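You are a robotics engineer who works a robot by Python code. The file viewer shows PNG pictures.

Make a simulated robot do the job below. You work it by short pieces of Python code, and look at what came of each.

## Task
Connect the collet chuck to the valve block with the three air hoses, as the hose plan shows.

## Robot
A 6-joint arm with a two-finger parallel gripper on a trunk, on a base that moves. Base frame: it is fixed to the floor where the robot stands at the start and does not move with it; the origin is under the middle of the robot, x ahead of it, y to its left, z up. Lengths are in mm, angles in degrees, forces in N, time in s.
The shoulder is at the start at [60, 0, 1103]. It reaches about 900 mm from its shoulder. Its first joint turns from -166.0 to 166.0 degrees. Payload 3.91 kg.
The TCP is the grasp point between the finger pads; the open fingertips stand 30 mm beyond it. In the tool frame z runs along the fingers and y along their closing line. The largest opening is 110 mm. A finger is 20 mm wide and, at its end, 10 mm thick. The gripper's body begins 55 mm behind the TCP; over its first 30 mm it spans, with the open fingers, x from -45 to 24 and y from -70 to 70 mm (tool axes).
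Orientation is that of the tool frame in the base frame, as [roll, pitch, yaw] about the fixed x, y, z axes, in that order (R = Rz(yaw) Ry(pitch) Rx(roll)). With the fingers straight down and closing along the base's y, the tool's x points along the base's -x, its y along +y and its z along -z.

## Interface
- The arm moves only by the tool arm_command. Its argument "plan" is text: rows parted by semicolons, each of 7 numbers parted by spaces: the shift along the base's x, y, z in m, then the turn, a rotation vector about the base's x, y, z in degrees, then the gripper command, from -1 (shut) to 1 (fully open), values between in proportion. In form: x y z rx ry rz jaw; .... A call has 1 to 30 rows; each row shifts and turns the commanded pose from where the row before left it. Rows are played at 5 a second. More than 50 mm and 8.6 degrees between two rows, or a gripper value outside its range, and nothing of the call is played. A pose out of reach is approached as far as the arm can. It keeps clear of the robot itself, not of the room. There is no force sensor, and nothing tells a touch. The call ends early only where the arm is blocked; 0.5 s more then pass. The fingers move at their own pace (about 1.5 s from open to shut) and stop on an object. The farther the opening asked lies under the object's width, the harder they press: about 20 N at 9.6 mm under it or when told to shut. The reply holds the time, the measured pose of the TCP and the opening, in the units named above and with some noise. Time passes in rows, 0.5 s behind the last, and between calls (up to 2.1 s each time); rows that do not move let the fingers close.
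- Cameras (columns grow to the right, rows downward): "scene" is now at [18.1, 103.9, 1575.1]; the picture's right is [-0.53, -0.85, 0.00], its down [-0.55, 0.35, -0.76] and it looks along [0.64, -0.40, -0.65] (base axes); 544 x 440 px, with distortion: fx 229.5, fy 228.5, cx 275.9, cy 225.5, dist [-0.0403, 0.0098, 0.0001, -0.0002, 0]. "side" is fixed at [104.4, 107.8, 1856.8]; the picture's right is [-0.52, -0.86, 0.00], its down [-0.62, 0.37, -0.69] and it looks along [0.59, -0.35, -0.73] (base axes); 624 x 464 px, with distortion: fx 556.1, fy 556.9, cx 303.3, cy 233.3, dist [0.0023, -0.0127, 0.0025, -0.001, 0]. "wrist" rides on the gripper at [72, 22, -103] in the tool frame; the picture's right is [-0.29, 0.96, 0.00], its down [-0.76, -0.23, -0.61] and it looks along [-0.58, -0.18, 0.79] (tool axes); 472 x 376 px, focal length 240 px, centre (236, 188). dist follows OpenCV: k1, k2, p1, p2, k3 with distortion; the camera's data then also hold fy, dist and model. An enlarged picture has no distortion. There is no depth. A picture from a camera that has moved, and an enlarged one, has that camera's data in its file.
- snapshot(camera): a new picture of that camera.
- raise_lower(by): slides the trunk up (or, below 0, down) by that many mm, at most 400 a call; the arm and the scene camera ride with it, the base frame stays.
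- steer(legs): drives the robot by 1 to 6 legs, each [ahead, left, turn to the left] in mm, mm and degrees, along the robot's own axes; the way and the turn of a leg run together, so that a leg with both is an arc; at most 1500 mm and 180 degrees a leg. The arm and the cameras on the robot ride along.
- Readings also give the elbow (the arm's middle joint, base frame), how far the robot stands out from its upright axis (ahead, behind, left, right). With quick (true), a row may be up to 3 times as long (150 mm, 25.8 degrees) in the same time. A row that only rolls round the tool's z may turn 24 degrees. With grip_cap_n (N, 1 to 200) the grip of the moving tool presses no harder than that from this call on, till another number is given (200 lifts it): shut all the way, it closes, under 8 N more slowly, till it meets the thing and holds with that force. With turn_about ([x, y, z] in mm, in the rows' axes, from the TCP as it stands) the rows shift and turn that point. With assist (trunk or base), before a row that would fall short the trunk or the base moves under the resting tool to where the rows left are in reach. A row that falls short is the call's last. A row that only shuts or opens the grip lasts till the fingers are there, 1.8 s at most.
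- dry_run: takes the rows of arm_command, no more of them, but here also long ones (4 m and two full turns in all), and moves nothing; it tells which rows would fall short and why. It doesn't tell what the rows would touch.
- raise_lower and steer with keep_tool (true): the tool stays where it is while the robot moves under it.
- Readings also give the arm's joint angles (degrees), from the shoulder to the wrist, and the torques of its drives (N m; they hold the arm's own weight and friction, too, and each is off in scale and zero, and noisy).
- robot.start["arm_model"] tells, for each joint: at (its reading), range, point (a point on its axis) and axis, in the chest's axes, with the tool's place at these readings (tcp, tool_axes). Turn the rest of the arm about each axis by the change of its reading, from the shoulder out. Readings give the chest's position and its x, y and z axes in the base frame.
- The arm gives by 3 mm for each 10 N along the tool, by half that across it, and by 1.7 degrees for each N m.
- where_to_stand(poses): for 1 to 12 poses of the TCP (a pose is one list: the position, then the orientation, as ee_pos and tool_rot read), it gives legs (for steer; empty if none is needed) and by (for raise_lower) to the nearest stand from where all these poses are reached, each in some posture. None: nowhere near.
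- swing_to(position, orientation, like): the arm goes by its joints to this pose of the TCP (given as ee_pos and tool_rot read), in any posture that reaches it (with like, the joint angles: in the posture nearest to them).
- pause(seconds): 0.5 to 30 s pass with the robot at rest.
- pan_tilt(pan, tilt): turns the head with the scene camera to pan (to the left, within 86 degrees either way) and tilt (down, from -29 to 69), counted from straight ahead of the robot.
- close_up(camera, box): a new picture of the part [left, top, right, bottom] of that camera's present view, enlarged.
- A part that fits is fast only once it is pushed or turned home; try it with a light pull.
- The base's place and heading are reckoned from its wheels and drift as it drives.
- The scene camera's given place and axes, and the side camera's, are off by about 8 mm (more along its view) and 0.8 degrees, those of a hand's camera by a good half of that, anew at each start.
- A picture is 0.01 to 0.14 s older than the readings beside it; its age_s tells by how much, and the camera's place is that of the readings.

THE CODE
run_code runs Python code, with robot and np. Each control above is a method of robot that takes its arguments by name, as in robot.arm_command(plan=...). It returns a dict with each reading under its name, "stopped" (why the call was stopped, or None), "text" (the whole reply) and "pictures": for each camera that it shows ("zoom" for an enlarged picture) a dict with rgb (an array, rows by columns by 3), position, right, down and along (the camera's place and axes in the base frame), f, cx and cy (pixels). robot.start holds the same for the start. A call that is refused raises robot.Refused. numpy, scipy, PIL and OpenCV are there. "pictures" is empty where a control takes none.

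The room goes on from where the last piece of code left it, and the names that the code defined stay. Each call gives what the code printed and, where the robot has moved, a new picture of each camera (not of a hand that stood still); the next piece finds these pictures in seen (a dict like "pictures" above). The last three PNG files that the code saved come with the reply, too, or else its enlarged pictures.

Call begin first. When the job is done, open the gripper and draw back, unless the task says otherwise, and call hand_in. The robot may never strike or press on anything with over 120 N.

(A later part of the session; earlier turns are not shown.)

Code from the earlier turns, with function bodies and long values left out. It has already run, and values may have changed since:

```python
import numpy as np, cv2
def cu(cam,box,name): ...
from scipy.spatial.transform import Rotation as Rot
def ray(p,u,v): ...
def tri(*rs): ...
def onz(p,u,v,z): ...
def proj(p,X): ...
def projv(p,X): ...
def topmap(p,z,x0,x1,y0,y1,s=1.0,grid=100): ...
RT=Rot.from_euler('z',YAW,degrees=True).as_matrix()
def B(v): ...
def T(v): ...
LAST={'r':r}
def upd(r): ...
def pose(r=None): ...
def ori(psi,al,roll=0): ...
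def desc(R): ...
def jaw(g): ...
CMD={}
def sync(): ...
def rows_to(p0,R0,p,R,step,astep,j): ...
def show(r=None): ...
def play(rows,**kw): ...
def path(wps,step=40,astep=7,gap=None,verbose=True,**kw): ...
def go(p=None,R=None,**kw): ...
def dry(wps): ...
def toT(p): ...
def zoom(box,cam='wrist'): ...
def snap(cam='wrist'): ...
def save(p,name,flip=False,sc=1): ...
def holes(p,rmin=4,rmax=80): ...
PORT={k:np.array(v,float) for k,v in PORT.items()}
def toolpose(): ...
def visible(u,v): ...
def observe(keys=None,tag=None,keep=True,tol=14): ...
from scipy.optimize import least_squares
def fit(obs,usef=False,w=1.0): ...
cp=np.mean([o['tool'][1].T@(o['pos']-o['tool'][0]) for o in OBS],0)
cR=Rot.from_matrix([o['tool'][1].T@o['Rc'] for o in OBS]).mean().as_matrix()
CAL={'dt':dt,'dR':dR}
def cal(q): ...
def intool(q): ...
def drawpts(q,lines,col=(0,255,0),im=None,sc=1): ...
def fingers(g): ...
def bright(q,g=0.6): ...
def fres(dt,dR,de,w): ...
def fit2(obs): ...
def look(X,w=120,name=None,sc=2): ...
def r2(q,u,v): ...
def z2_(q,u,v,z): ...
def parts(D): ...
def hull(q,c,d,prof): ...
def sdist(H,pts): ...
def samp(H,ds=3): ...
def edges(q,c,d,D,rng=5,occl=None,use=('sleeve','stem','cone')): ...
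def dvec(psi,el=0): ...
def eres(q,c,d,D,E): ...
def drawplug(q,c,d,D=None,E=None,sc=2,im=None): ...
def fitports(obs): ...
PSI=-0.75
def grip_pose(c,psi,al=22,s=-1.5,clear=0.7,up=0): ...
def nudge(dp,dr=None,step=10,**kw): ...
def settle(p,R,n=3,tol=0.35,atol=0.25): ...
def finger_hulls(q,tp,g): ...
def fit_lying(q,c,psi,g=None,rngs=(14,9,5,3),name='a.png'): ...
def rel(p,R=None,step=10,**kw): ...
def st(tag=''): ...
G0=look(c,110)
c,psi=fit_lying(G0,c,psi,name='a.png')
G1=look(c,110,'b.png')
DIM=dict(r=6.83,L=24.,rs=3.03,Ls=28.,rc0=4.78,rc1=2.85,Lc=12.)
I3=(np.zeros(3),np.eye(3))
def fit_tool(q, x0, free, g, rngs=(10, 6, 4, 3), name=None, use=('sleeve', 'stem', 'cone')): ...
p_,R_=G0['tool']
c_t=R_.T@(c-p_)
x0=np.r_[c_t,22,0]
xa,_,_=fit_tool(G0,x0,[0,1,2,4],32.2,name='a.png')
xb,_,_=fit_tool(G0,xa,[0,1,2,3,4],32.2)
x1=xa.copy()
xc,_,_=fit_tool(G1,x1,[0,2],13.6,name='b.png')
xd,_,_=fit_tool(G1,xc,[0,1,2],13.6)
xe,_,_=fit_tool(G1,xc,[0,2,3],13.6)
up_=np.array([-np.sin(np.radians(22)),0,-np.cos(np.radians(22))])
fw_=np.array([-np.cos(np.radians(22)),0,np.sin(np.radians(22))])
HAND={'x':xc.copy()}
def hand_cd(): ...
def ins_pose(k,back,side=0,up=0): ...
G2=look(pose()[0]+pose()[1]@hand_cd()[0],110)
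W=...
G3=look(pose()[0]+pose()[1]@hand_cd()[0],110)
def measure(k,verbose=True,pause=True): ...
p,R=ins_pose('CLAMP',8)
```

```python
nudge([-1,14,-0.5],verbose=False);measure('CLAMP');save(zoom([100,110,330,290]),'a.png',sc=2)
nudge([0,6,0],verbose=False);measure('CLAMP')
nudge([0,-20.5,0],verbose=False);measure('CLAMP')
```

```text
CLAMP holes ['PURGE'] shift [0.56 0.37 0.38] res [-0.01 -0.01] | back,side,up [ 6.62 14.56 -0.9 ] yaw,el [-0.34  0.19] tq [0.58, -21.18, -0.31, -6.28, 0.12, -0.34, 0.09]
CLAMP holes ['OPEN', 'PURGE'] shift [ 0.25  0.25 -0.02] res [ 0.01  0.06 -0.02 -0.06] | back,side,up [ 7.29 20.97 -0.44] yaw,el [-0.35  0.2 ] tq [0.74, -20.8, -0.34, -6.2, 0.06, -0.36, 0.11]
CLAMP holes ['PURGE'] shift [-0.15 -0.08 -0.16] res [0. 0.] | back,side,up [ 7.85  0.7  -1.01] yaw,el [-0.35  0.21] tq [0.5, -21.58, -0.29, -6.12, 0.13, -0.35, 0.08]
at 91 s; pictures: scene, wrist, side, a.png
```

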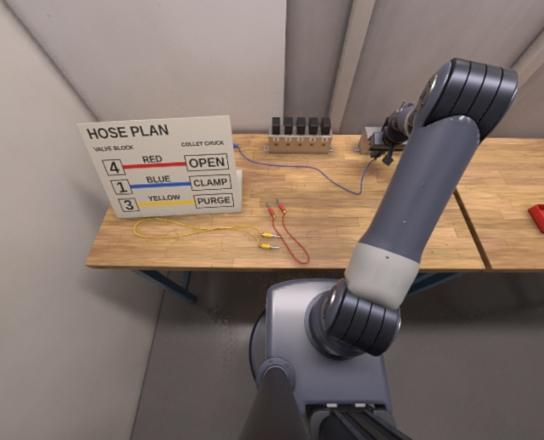

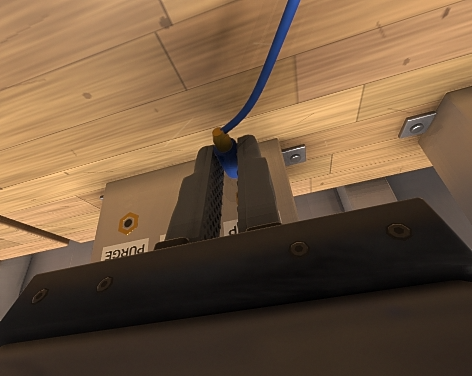

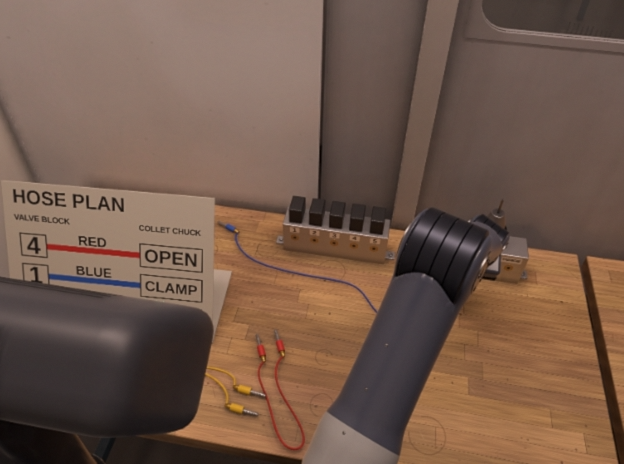

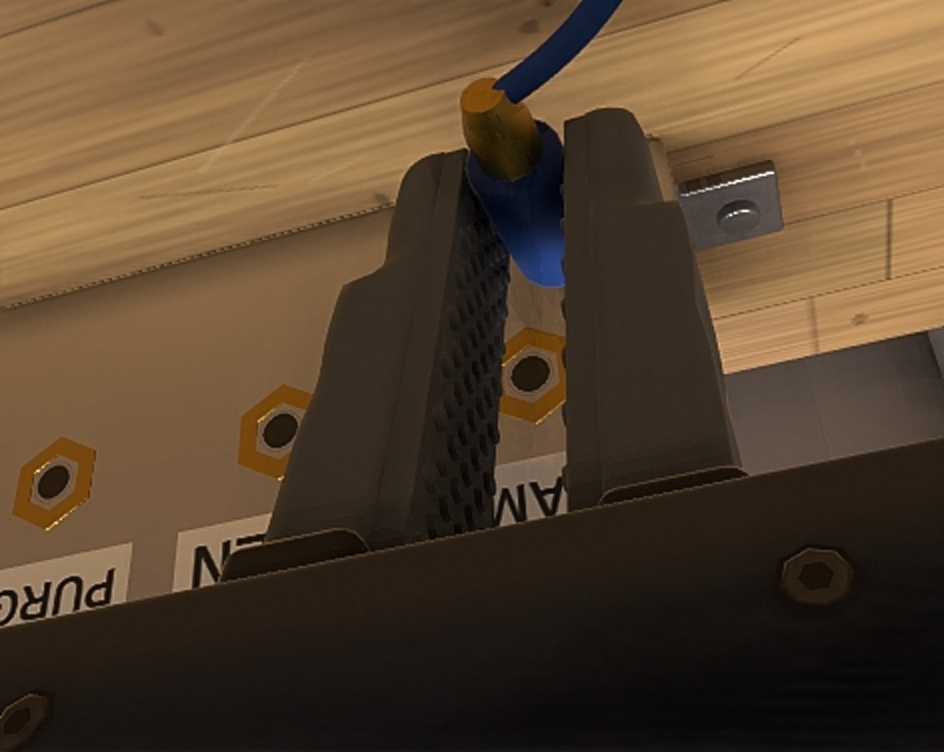

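```python
import inspect
def holes(p,rmin=4,rmax=80):
    im=p['rgb'].astype(np.float32);g=cv2.GaussianBlur(im[...,0],(0,0),0.8)
    hsv=cv2.cvtColor(p['rgb'],cv2.COLOR_RGB2HSV);out=[]
    for th in (50,60,75,90,40):
        cs,_=cv2.findContours((g<th).astype(np.uint8),cv2.RETR_LIST,cv2.CHAIN_APPROX_NONE)
        for c in cs:
            if len(c)<14: continue
            (cx,cy),(a,b),ang=cv2.fitEllipse(c);A=cv2.contourArea(c)
            if not(rmin<max(a,b)/2<rmax) or min(a,b)/max(a,b)<0.45 or abs(A/(np.pi*a*b/4)-1)>0.05: continue
            t=np.linspace(0,2*np.pi,48,endpoint=False);ca,sa=np.cos(np.radians(ang)),np.sin(np.radians(ang))
            def ring(k):
                ex,ey=k*a/2*np.cos(t),k*b/2*np.sin(t)
                return (cx+ex*ca-ey*sa).astype(np.float32),(cy+ex*sa+ey*ca).astype(np.float32)
            u,v=ring(1.95)
            if u.min()<0 or v.min()<0 or u.max()>g.shape[1]-1 or v.max()>g.shape[0]-1: continue
            s=hsv[v.astype(int),u.astype(int)]
            if np.mean((s[:,1]>165)&(s[:,0]>8)&(s[:,0]<28))<0.4: continue
            ks=np.linspace(0.75,1.25,51);U=np.array([ring(k)[0] for k in ks]);V=np.array([ring(k)[1] for k in ks])
            pr=cv2.remap(g,U,V,cv2.INTER_LINEAR);gr=np.gradient(pr,axis=0);gr=cv2.GaussianBlur(gr,(1,7),0)
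            i=gr.argmax(0);pts=np.stack([U[i,np.arange(48)],V[i,np.arange(48)]],1)
            (cx2,cy2),(a2,b2),_=cv2.fitEllipse(pts)
            if all(np.hypot(cx2-o[0],cy2-o[1])>5 for o in out): out.append((cx2,cy2,max(a2,b2),min(a2,b2)))
    return out
def mv(fwd=0,side=0,up=0,dr=None,step=10,**kw):
    return nudge(fwd*dvec(PSI)+side*dvec(PSI+90)+np.array([0,0,up]),dr,step=step,verbose=False,**kw)
mv(3,14,0.8,dr=[0,0,0.3]);e,ang=measure('CLAMP')
mv(0,-e[1],-e[2]);e,ang=measure('CLAMP')
```

```text
CLAMP holes ['CLAMP', 'OPEN', 'PURGE'] shift [ 0.87  0.4  -0.05] res [ 0.   -0.01  0.   -0.   -0.01  0.01] | back,side,up [ 4.68 14.51  0.36] yaw,el [0.16 0.12] tq [0.56, -20.99, -0.24, -6.2, 0.12, -0.37, 0.08]
CLAMP holes ['PURGE'] shift [0.48 0.44 0.18] res [-0.01 -0.  ] | back,side,up [ 4.4   0.65 -0.66] yaw,el [0.13 0.1 ] tq [0.55, -21.74, -0.27, -6.15, 0.12, -0.35, 0.07]
at 93 s; pictures: scene, wrist, side, 287_zoom.png, 288_zoom.png, 289_zoom.png
```

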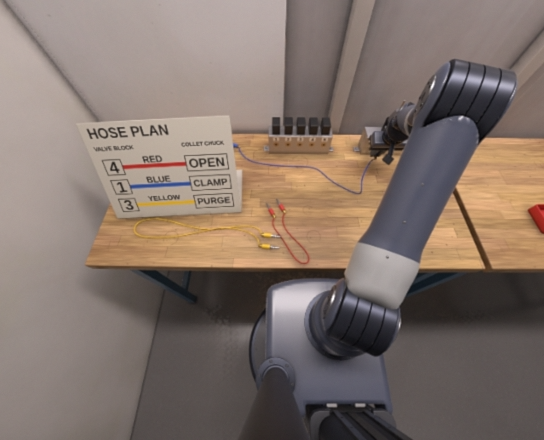

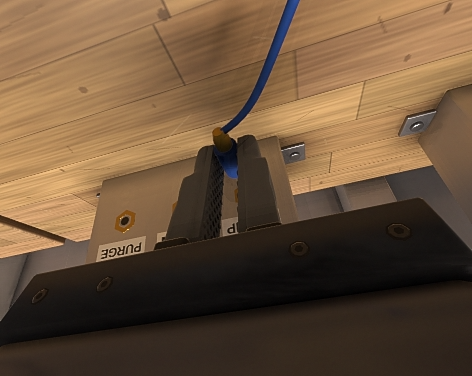

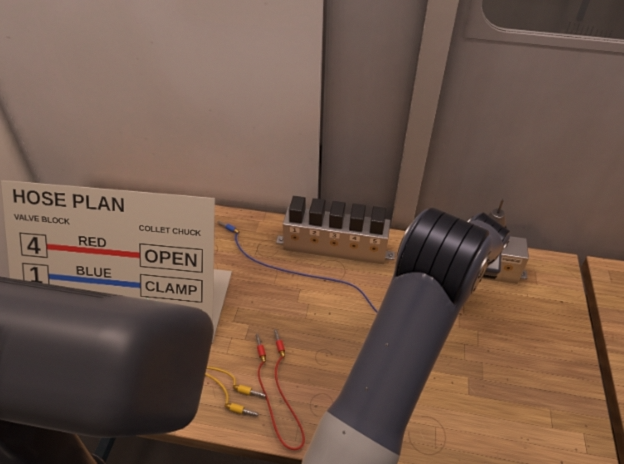

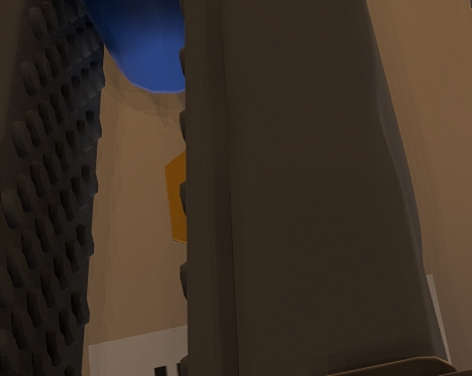

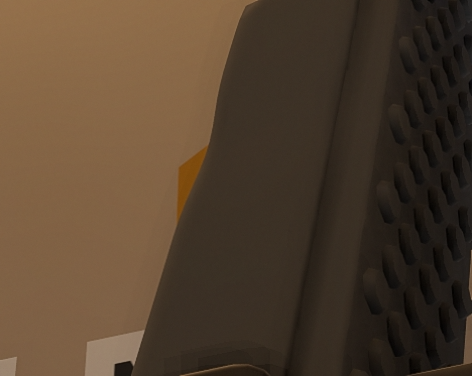

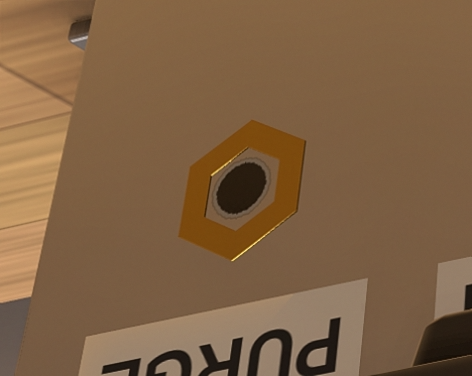

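```python
AM=robot.start['arm_model']
def jac(r):
    q=np.array(r['joint angles'])-np.array(AM['at']);R=np.eye(3);t=np.zeros(3);ax=[];pt=[]
    for i in range(7):
        a=np.array(AM['axis'][i],float);p=np.array(AM['point'][i],float)
        if np.linalg.norm(a)<0.5: continue
        ax.append(R@a);pt.append(R@p+t)
        Ri=Rot.from_rotvec(a/np.linalg.norm(a)*q[i],degrees=True).as_matrix();t=R@(p-Ri@p)+t;R=R@Ri
    tip=R@(np.array(AM['tcp'])+np.array(AM['tool_axes'][2])*26)+t
    C=RT.T@np.array(r['chest axes']).T
    return np.array([C@np.cross(a,tip-p)/1000 for a,p in zip(ax,pt)])
def tq(r=None): return np.array((r or LAST['r'])['joint torques'])[[0,1,3,4,5,6]]
TQ0={}
def zero():
    TQ0['t']=tq()
def force():
    J=jac(LAST['r']);w=1/np.array([.3,.5,.35,.12,.12,.08])
    return np.linalg.lstsq(J*w[:,None],(tq()-TQ0['t'])*w,rcond=None)[0]
def tipnow(k):
    p,R=pose();c_,d_=hand_cd();e=p+R@(c_+40*d_)-PORT[k];return np.array([-e@dvec(PSI),e@dvec(PSI+90),e[2]])
def rep(k): print('tip',tipnow(k),'F',force().round(1),'lag',(CMD['p']-pose()[0]).round(1),'ori',desc(pose()[1]),'gap',LAST['r']['finger_gap'])
mv(2.5,-0.5,0.5);e,ang=measure('CLAMP');zero()
for i in range(4):
    mv(2.5,step=1.3);rep('CLAMP')
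    if np.linalg.norm(force())>8: break
measure('CLAMP')
def chk(name=None,free=[0,2,3]):
    q=zoom([172,118,282,206]);return fit_tool(q,HAND['x'],free,13.6,name=name)[0]
chk('a.png')
```

```text
CLAMP holes ['PURGE'] shift [-0.46  0.22 -1.1 ] res [0.   0.01] | back,side,up [ 1.54 -0.49 -0.  ] yaw,el [0.15 0.1 ] tq [0.46, -21.35, -0.31, -6.25, 0.14, -0.37, 0.08]
tip [-0.85  0.04  0.34] F [-0.3  1.3  0.1] lag [ 0.7 -0.9  1. ] ori [-0.68 22.2  -0.19] gap 12.9
tip [-2.21 -0.21  0.95] F [ 0.4  0.6 -0.2] lag [ 1.8 -0.6  0.3] ori [-0.58 22.1  -0.19] gap 12.9
tip [-4.78  0.39  1.65] F [-0.1  0.2  0.3] lag [ 1.7 -1.1 -0.4] ori [-0.58 22.1  -0.19] gap 12.9
tip [-7.01 -0.42  1.15] F [0.6 0.2 0.8] lag [ 2.  -0.3  0.1] ori [-0.58 22.1  -0.19] gap 12.9
CLAMP holes ['PURGE'] shift [-0.18  0.34 -0.76] res [-0.    0.01] | back,side,up [-7.49 -0.15  0.59] yaw,el [0.14 0.06] tq [0.62, -22.3, -0.28, -6.48, 0.21, -0.47, 0.04]
in tool [-0.36  0.   26.49 21.85  0.  ] tip [-37.49   0.    41.37] med 0.46 61
at 98 s; pictures: scene, wrist, side, a.png
```

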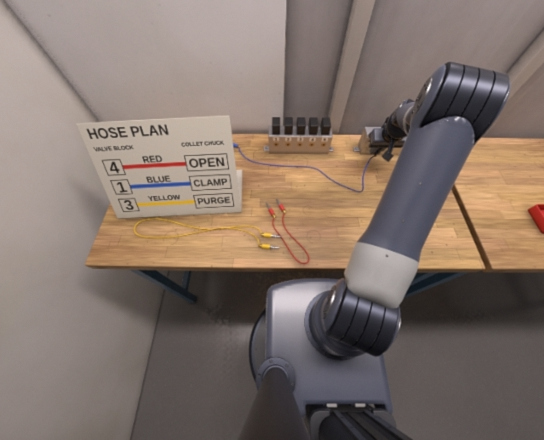

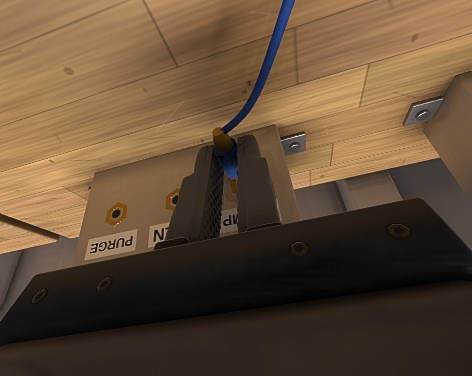

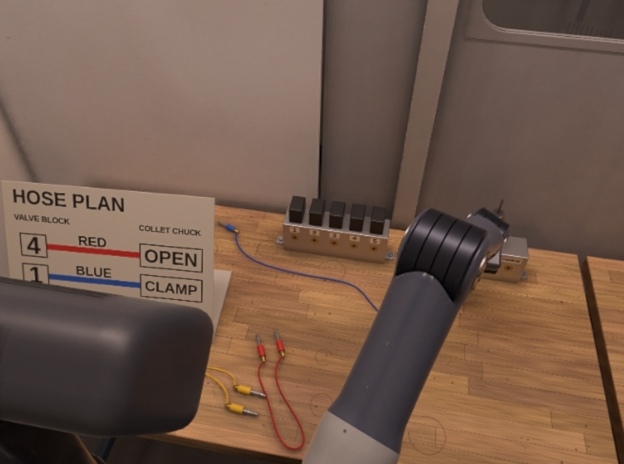

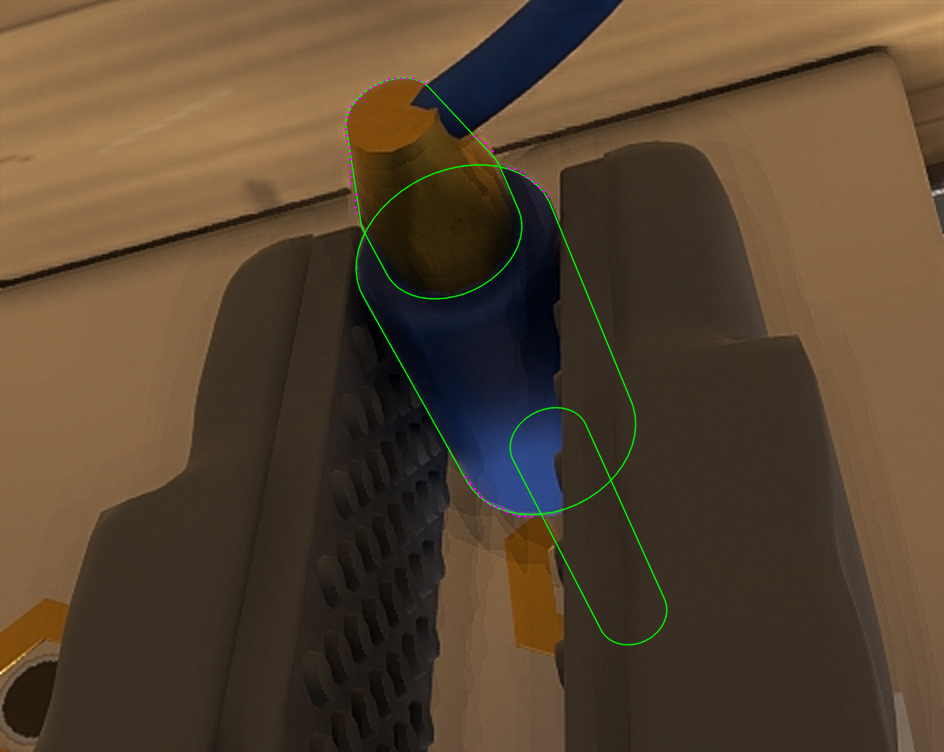

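```python
mv(0,0,-0.4)
for i in range(12):
    mv(2,step=1.0);rep('CLAMP')
    if np.linalg.norm(force())>10 or tipnow('CLAMP')[0]<-28: break
measure('CLAMP');chk('a.png')
```

```text
tip [-7.78  0.12  1.34] F [ 2.3 -0.3 -1.5] lag [ 3.3 -0.9 -0.4] ori [-0.58 22.2  -0.19] gap 12.9
tip [-9.98 -0.47 -0.65] F [ 4.1 -0.2 -1.8] lag [ 3.  -0.2  1.5] ori [-0.54 22.1  -0.09] gap 12.9
tip [-13.06   0.46   0.75] F [ 2.8 -0.2 -1.4] lag [ 1.9 -1.2  0.1] ori [-0.54 22.1  -0.09] gap 12.9
tip [-14.3   -0.3   -0.55] F [ 2.9 -0.5 -1.1] lag [ 2.7 -0.4  1.4] ori [-0.54 22.1  -0.09] gap 12.9
tip [-16.65   0.23  -0.13] F [ 4.2 -0.4 -0.9] lag [ 2.3 -1.   0.8] ori [-0.57 21.9  -0.19] gap 12.9
tip [-16.28   0.34   0.4 ] F [ 7.  -2.1 -1.5] lag [ 4.6 -0.9  0.1] ori [-0.34 21.7  -0.09] gap 12.9
tip [-16.18  -0.46   1.1 ] F [ 9.2 -0.9 -1.7] lag [ 6.7 -0.3 -0.6] ori [-0.54 21.7  -0.09] gap 12.9
tip [-17.06  -0.52   0.51] F [12.  -0.8 -2. ] lag [ 7.7 -0.3 -0.1] ori [-0.64 21.6  -0.09] gap 12.9
CLAMP holes ['OPEN', 'PURGE'] shift [ 0.1  -0.65  0.92] res [-0.01 -0.04  0.01  0.03] | back,side,up [-17.67  -0.25   0.61] yaw,el [ 0.04 -0.45] tq [-1.75, -22.35, -0.37, -10.18, 0.86, -2.58, 0.12]
in tool [-0.42  0.   26.54 21.74  0.  ] tip [-37.57   0.    41.35] med 0.50 63
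at 104 s; pictures: scene, wrist, side, a.png
```

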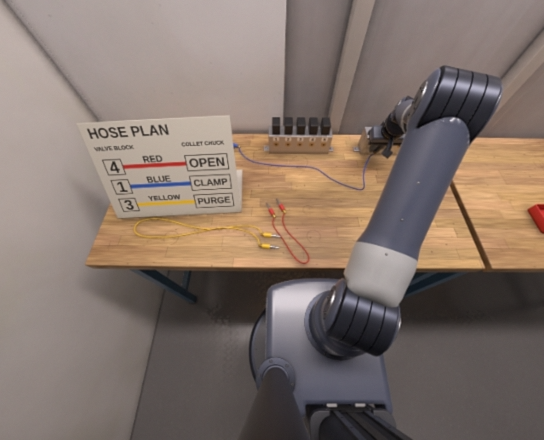

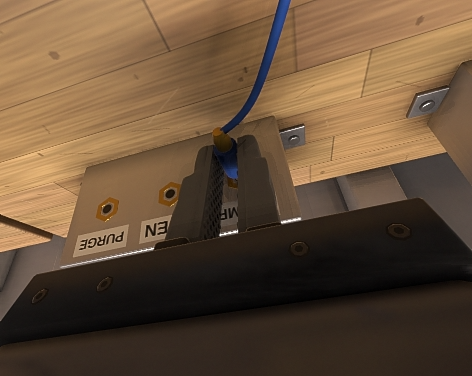

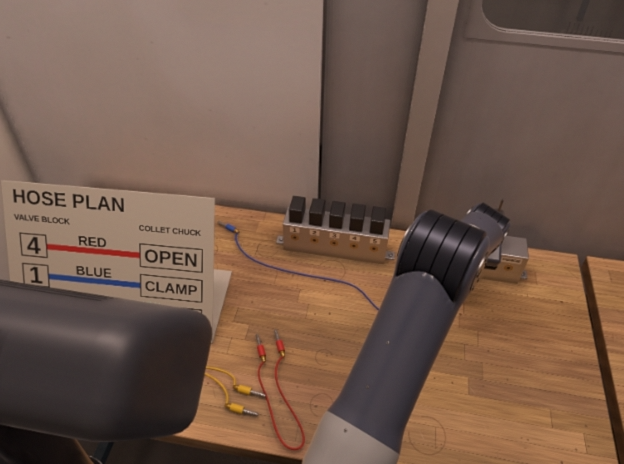

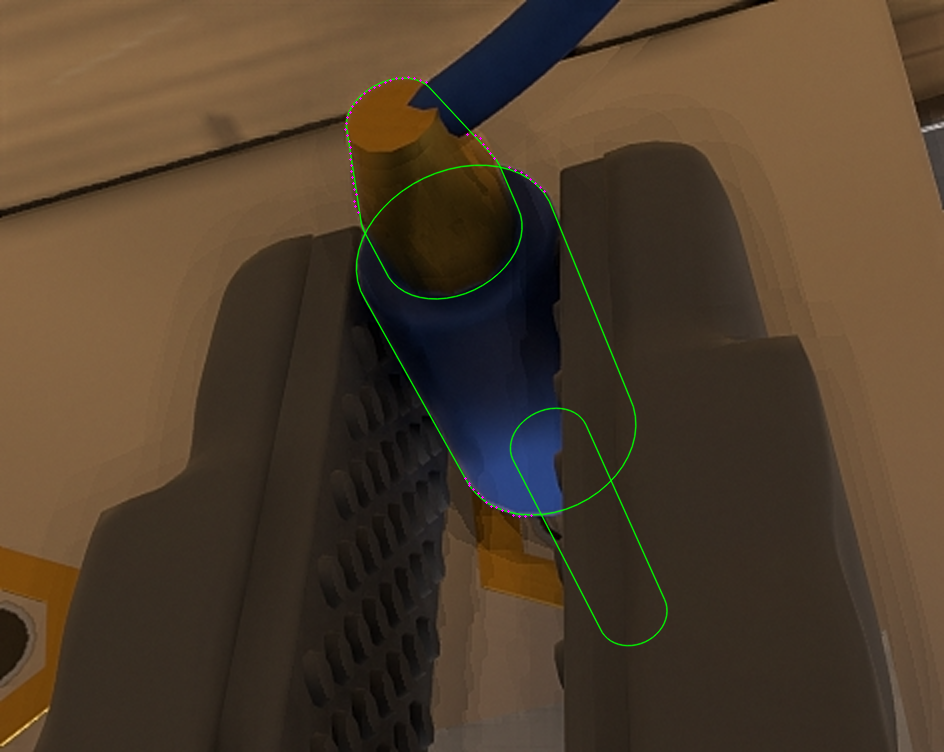

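```python
for i in range(8):
    mv(1.5,step=0.75);rep('CLAMP')
    if np.linalg.norm(force())>21 or tipnow('CLAMP')[0]<-28: break
measure('CLAMP');chk('a.png')
```

```text
tip [-21.28  -0.48   0.6 ] F [ 9.8 -0.7 -1.8] lag [ 5.1 -0.3 -0.1] ori [-0.64 21.7  -0.09] gap 12.9
tip [-22.14  -0.1    0.4 ] F [ 9.6 -0.6 -2. ] lag [ 5.7 -0.7  0.1] ori [-0.64 21.7  -0.09] gap 12.9
tip [-23.98  -0.18   0.8 ] F [ 9.4 -0.6 -1.9] lag [ 5.4 -0.7 -0.3] ori [-0.64 21.7  -0.09] gap 12.9
tip [-25.57  -0.03   0.61] F [10.  -0.9 -0. ] lag [ 5.2 -0.8 -0.2] ori [-0.64 21.6  -0.09] gap 12.9
tip [-26.41   1.42   0.51] F [ 9.2 -0.8 -0.7] lag [ 5.9 -2.3 -0.1] ori [-0.64 21.6  -0.09] gap 12.9
tip [-28.37  -0.95   0.21] F [10.8  1.  -0.7] lag [5.4 0.  0.2] ori [-0.74 21.6  -0.09] gap 12.9
CLAMP holes ['OPEN', 'PURGE'] shift [1.51 0.38 0.67] res [ 0.02  0.   -0.02 -0.01] | back,side,up [-27.75  -0.21   0.4 ] yaw,el [-0.04 -0.42] tq [-2.17, -22.55, -0.32, -9.59, 0.94, -2.18, 0.08]
in tool [-0.35  0.   26.55 22.01  0.  ] tip [-37.43   0.    41.54] med 0.36 64
at 108 s; pictures: scene, wrist, side, a.png
```

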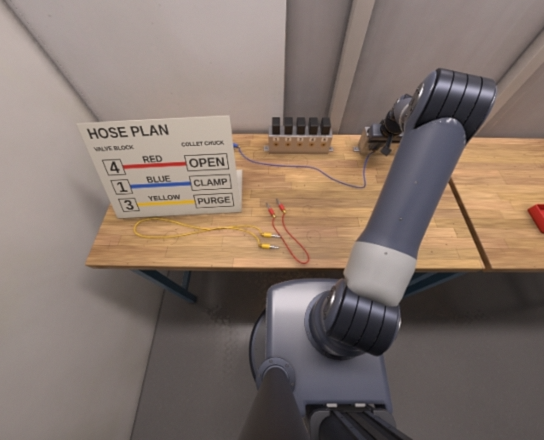

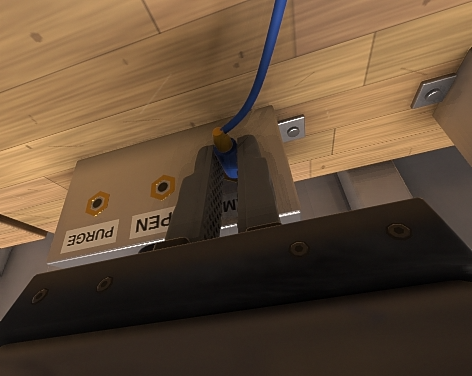

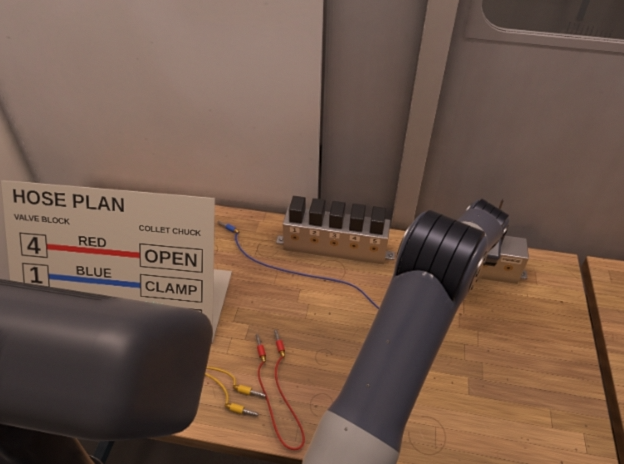

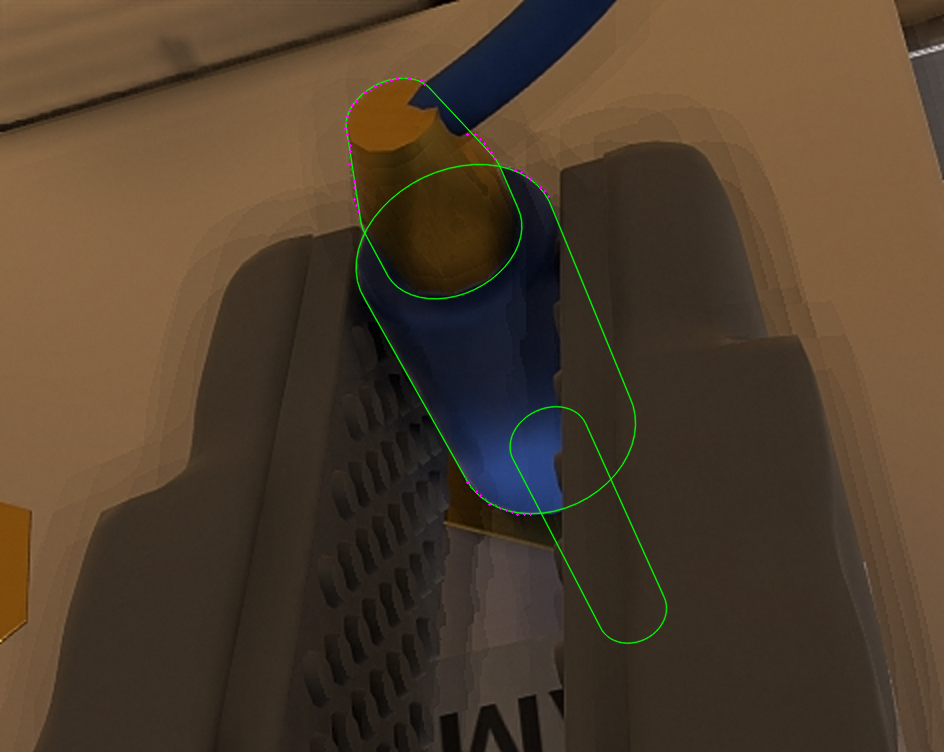

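```python
for i in range(6):
    mv(1.5,step=0.75);rep('CLAMP')
    if np.linalg.norm(force())>19: break
measure('CLAMP');chk()
print('pull')
mv(-9,step=1.5);rep('CLAMP');measure('CLAMP')
for i in range(6):
    mv(-1.5,step=0.75);rep('CLAMP')
    if force()[0]<-7: break
measure('CLAMP');chk('a.png')
```

```text
tip [-28.46  -1.03   0.13] F [13.1 -1.2 -1.5] lag [6.8 0.  0.2] ori [-0.77 21.5  -0.19] gap 12.9
tip [-28.42  -0.88   0.14] F [17.1  1.1 -1.7] lag [8.3 0.  0.1] ori [-0.7 21.4 -0. ] gap 12.9
tip [-28.53  -0.81  -0.21] F [21.5 -0.9 -2.4] lag [ 9.5 -0.   0.1] ori [-0.6 21.  -0. ] gap 12.9
CLAMP holes ['OPEN', 'PURGE'] shift [-0.27  0.87  0.85] res [-0.03  0.06  0.02 -0.06] | back,side,up [-27.73   0.14  -0.15] yaw,el [ 0.15 -1.18] tq [-3.36, -23.8, -0.43, -13.15, 1.54, -4.37, 0.13]
in tool [-0.46  0.   26.75 20.98  0.  ] tip [-37.81   0.    41.07] med 0.45 62
pull
tip [-28.53  -0.8   -0.11] F [0.8 1.5 0.6] lag [ 0.9 -0.1  0.7] ori [-0.71 21.8  -0.28] gap 12.9
CLAMP holes ['OPEN', 'PURGE'] shift [1.34 0.51 1.3 ] res [ 0.01  0.06 -0.02 -0.07] | back,side,up [-27.81   0.01   0.01] yaw,el [0.01 0.  ] tq [-0.96, -21.48, -0.27, -6.15, 0.48, -0.45, 0.05]
tip [-27.66   0.45  -0.25] F [-4.1  2.7  2.6] lag [ 0.3 -1.5  1.1] ori [-0.79 22.1  -0.46] gap 12.9
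tip [-27.63   0.38  -0.26] F [-6.7  0.5  2.4] lag [-1.1 -1.4  1.2] ori [-0.79 22.2  -0.46] gap 12.9
tip [-27.59   0.46  -0.27] F [-9.1  0.7  2.7] lag [-2.5 -1.3  1.3] ori [-0.71 22.3  -0.28] gap 12.9
CLAMP holes ['OPEN', 'PURGE'] shift [-0.39 -0.49 -0.  ] res [ 0.01  0.03 -0.   -0.03] | back,side,up [-27.32   0.25   0.47] yaw,el [0.23 0.34] tq [2.27, -21.55, -0.31, -3.41, -0.37, 1.18, 0.02]
in tool [-0.55  0.   26.7  20.54  0.  ] tip [-38.01   0.    40.73] med 0.50 65
at 115 s; pictures: scene, wrist, side, a.png
```

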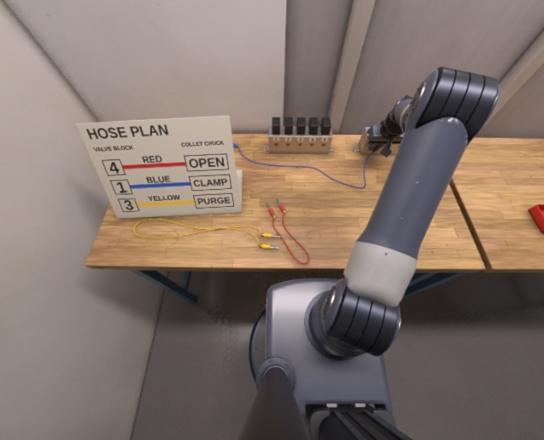

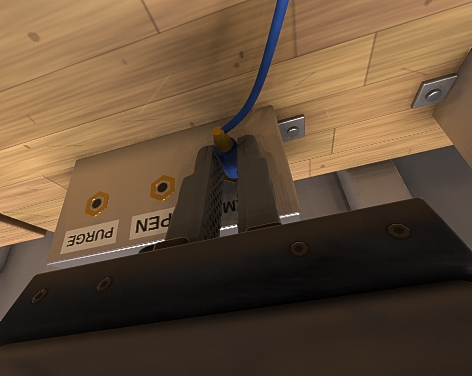

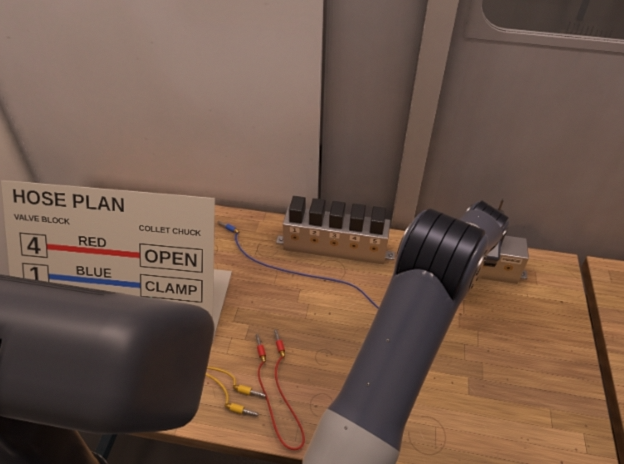

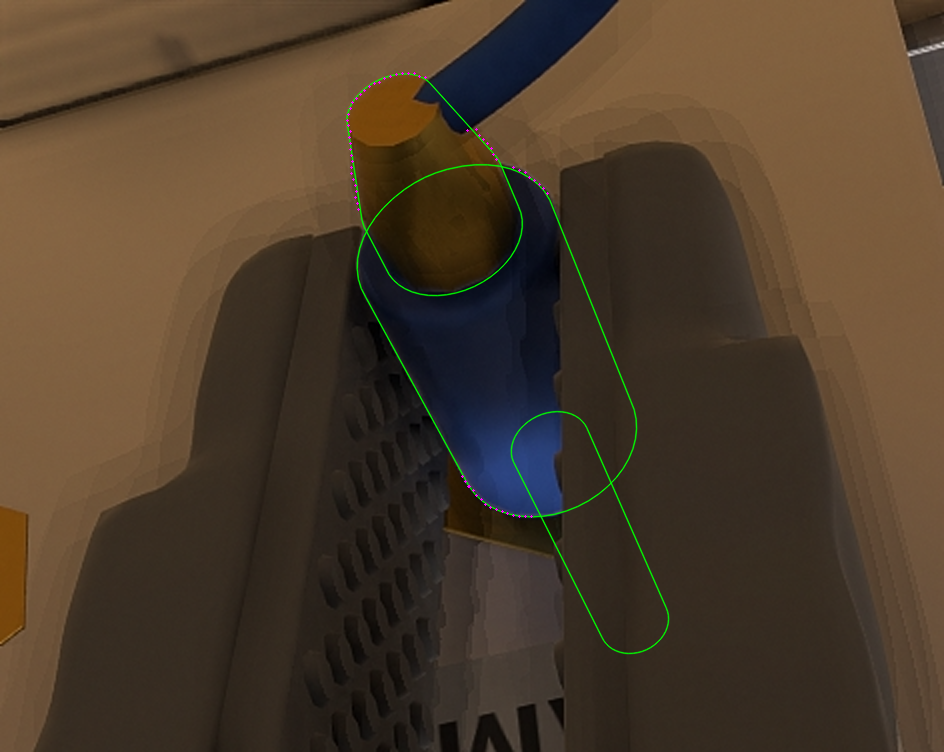

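```python
for i in range(3):
    mv(-1.3,step=0.7);rep('CLAMP')
    if force()[0]<-13: break
upd(robot.pause(seconds=1.5));rep('CLAMP')
measure('CLAMP');chk('a.png')
```

```text
tip [-27.58   0.48  -0.11] F [-14.9   0.5   3.9] lag [-3.7 -1.3  1.4] ori [-0.65 22.6  -0.37] gap 12.9
tip [-27.34   0.49   0.08] F [-14.    0.7   3.4] lag [-3.4 -1.3  1.3] ori [-0.65 22.7  -0.37] gap 12.9
CLAMP holes ['OPEN', 'PURGE'] shift [2.12 0.01 1.29] res [ 0.04  0.03 -0.05 -0.05] | back,side,up [-27.51  -0.05   0.26] yaw,el [0.14 0.71] tq [3.08, -21.29, -0.22, -2.06, -0.69, 2.01, 0.08]
in tool [-0.58  0.   26.75 20.67  0.  ] tip [-38.     0.    40.87] med 0.56 63
at 117 s; pictures: scene, wrist, side, a.png
```

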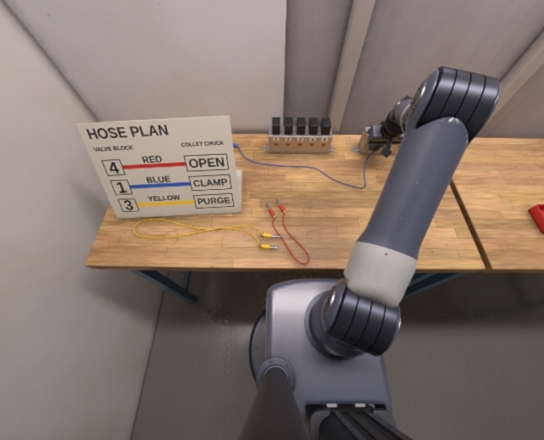

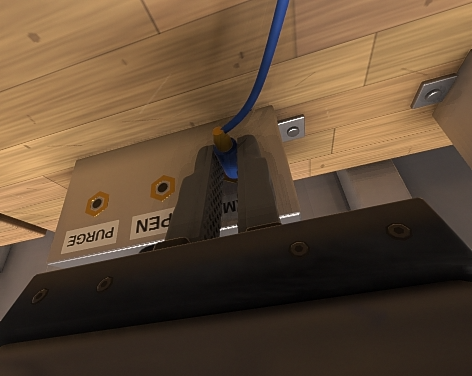

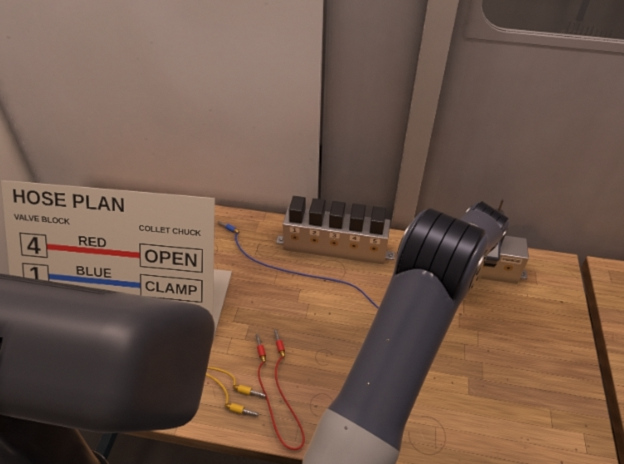

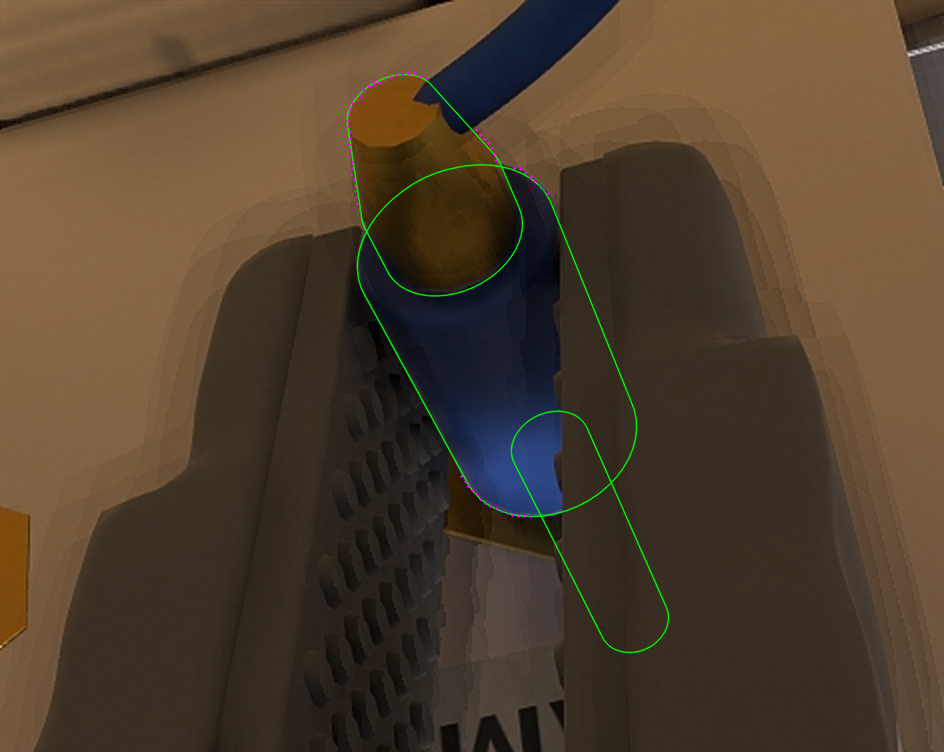

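```python
mv(11,step=1.5);rep('CLAMP')
mv(-5.5,step=1.5);rep('CLAMP')
def release():
    go(gap=30,verbose=False);upd(robot.pause(seconds=0.5))
    z=CMD['R'][:,2]
    nudge(-20*z+[-1,0,0],step=7,verbose=False)
    nudge([-25,0,25],step=15,verbose=False)
release()
def seated(k,name='a.png'):
    q=look(PORT[k]-15*dvec(PSI),110)
    oc=finger_hulls(q,q['tool'],LAST['r']['finger_gap'])
    save(drawplug(q,PORT[k]-12*dvec(PSI),dvec(PSI)),name);return q
go(CMD['p']+[0,20,0],ori(-15,22),gap=70)
seated('CLAMP');
```

```text
tip [-27.67   0.02   1.2 ] F [12.4  0.1 -2.3] lag [ 6.9 -0.9 -0.7] ori [-0.67 21.7  -0.19] gap 12.9
tip [-27.62   0.13   1.18] F [0.7 0.4 0.1] lag [ 1.5 -0.9 -0.5] ori [-0.51 21.9  -0.28] gap 12.9
pos [802.6  -28.09 996.9 ] ori [-15.16  21.9    0.09] gap 69.8 q [19.1, 46.5, 0.0, 72.0, 2.9, 39.6, -6.5] stop None err [-1.01  3.11 -0.95]
at 125 s; pictures: scene, wrist, side, a.png
```

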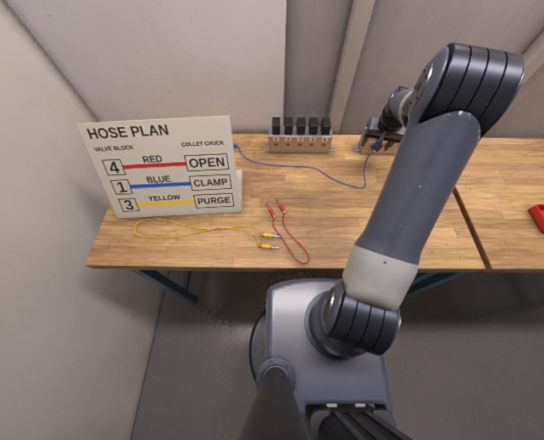

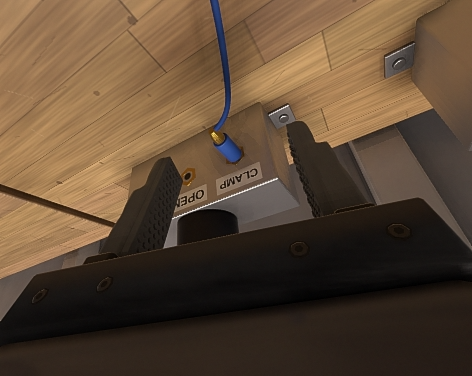

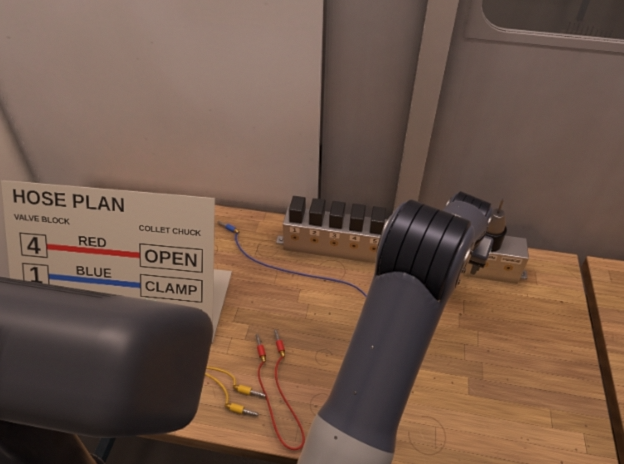

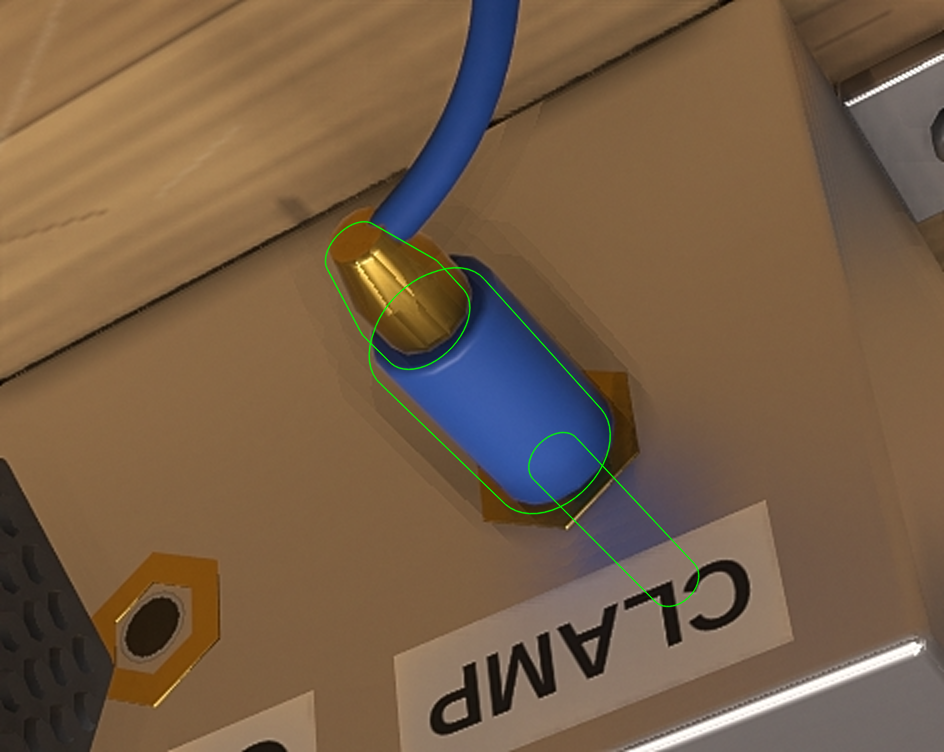

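```python
ZT=880.0
def hover(c,psi,via=[],al=22,gap=32,up=35):
    pg,Rg=grip_pose(c,psi,al)
    W=via+[(pg+[0,0,80],Rg),(pg+[0,0,up],Rg)]
    dry(W+[(pg,Rg)])
    path(W,gap=gap)
    q=look(c,130);return fit_lying(q,c,psi)
sync()
c,psi=hover(np.array([903.,482,ZT+6.8]),66.1,[((760,0,1020),ori(0,22)),((750,250,1030),ori(20,22)),((820,390,1030),ori(60,22))])
```

```text
every row is in reach
pos [898.14 468.48 946.2 ] ori [66.14 22.1   0.09] gap 32.0 q [-20.6, 75.8, 0.0, 23.2, 17.3, 66.2, -51.1] stop None err [-0.09 -2.75 -1.03]
plug [904.82 481.66 886.83] 65.91608038788682 med 0.2648168244573412 178
at 131 s; pictures: scene, wrist, side, a.png
```

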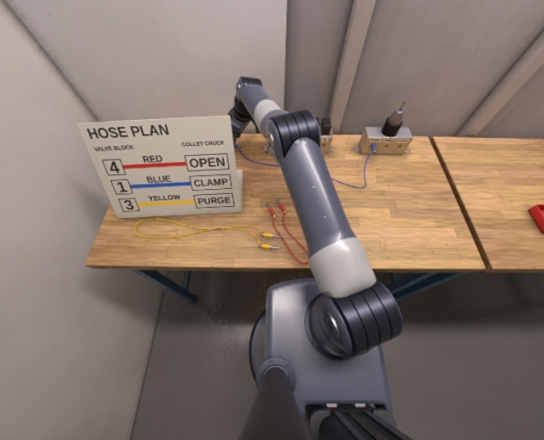

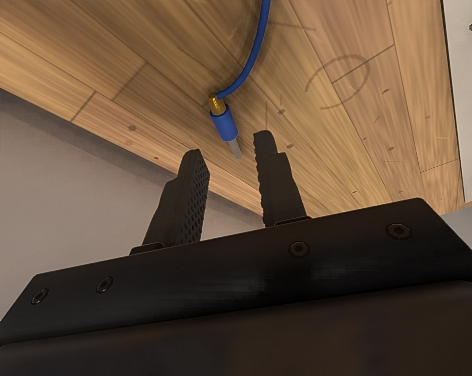

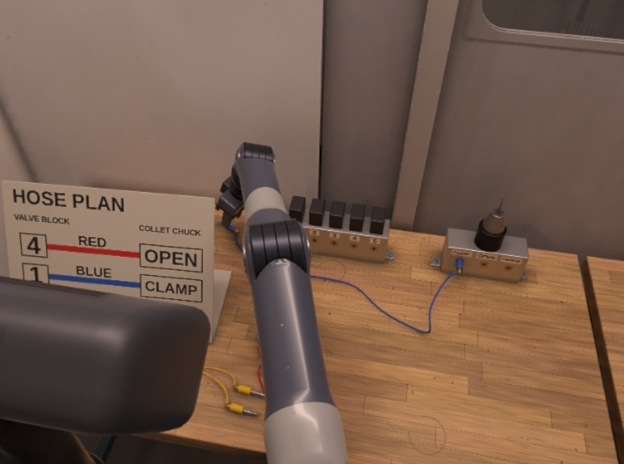

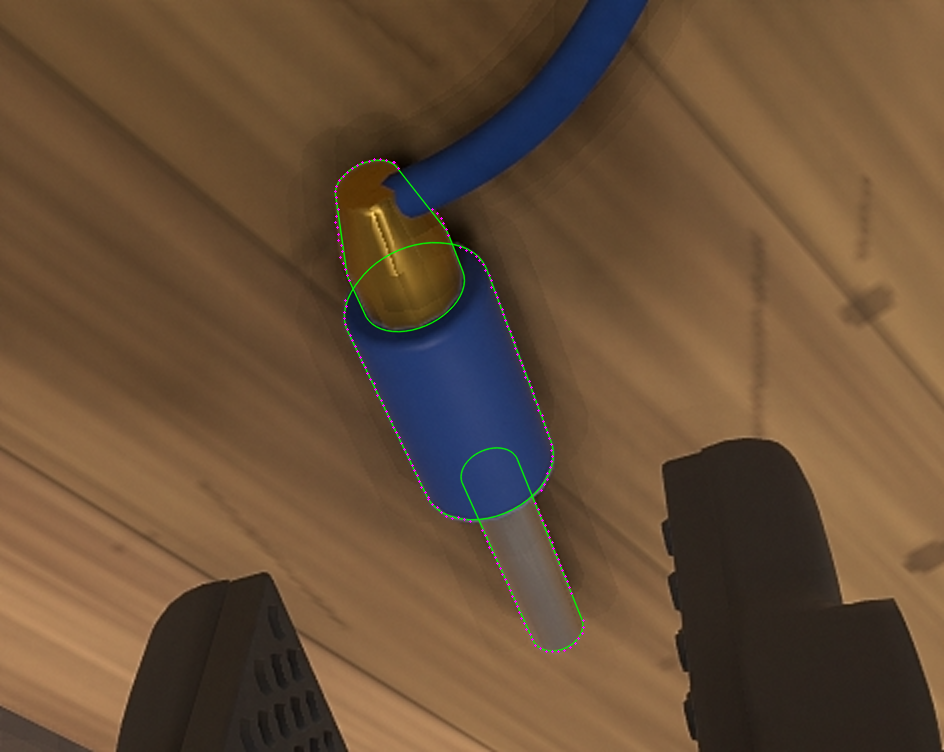

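```python
def target_ct(al,over=6.7,ahead=2.8):
    a=np.radians(al);up=np.array([-np.sin(a),0,-np.cos(a)]);fw=np.array([-np.cos(a),0,np.sin(a)])
    A=np.array([up[[0,2]],fw[[0,2]]]);b=[over+up@[9.8,0,30],ahead-12+fw@[-9.8,0,30]]
    x,z=np.linalg.solve(A,b);return np.array([x,0,z])
def descend(c,psi,al=22):
    pg,Rg=grip_pose(c,psi,al)
    rel(pg+[0,0,6],Rg,step=8,verbose=False)
    for it in range(3):
        q=look(c,110);p_,R_=q['tool'];dt_=R_.T@dvec(psi)
        x0=np.r_[R_.T@(c-p_),np.degrees(np.arctan2(dt_[2],-dt_[0])),np.degrees(np.arcsin(dt_[1]))] if it==0 else np.r_[target_ct(al),x[3],0]
        x,c_,d_=fit_tool(q,x0,[0,1,2,4],LAST['r']['finger_gap'],rngs=(14,9,5,3),name='a.png')
        e=R_@(c_-target_ct(al));print('  to go',e,'tq',LAST['r']['joint torques'])
        if it>0 and np.linalg.norm(e[:2])<1.0 and abs(e[2])<0.55: break
        if it==2 or np.linalg.norm(e)>12: break
        d=R_@d_;dy=np.degrees(np.arctan2(d[1],d[0]))-desc(R_)[0];dy=(dy+180)%360-180
        nudge(e,[0,0,dy] if abs(dy)>0.6 else None,step=2,verbose=False)
    return x,e
def grip(x):
    go(gap=0,verbose=False);upd(robot.pause(seconds=0.5));print('gap',LAST['r']['finger_gap'])
    x1=x.copy();x1[1]=0;x1[4]=0;HAND['x']=x1;HAND['pre']=x1.copy()
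    HAND['x']=chk('b.png',[0,2]);chk()
print(target_ct(22))
x,e=descend(c,psi)
if np.linalg.norm(e)<1.6: grip(x)
```

```text
[-1.03  0.   27.15]
in tool [ 0.05 -0.29 34.38 22.1  -0.19] tip [-37.01  -0.42  49.42] med 0.25 207
  to go [ 0.95  1.46 -7.1 ] tq [0.47, -26.88, -0.35, -7.49, 0.29, -0.24, 0.08]
in tool [-1.2  -1.12 27.31 22.1  -0.19] tip [-38.26  -1.25  42.35] med 0.27 206
  to go [ 1.11 -0.25 -0.08] tq [0.57, -26.88, -0.29, -7.36, 0.29, -0.25, 0.08]
in tool [-0.96 -0.18 27.   22.1  -0.16] tip [-38.02  -0.29  42.05] med 0.26 205
  to go [ 0.12 -0.18  0.11] tq [0.46, -26.86, -0.28, -7.33, 0.3, -0.23, 0.07]
gap 12.4
in tool [-0.99  0.   28.73 22.1   0.  ] tip [-38.05   0.    43.78] med 0.61 60
in tool [-0.9   0.   28.63 22.3   0.  ] tip [-37.91   0.    43.8 ] med 0.49 59
at 136 s; pictures: scene, wrist, side, a.png, b.png
```

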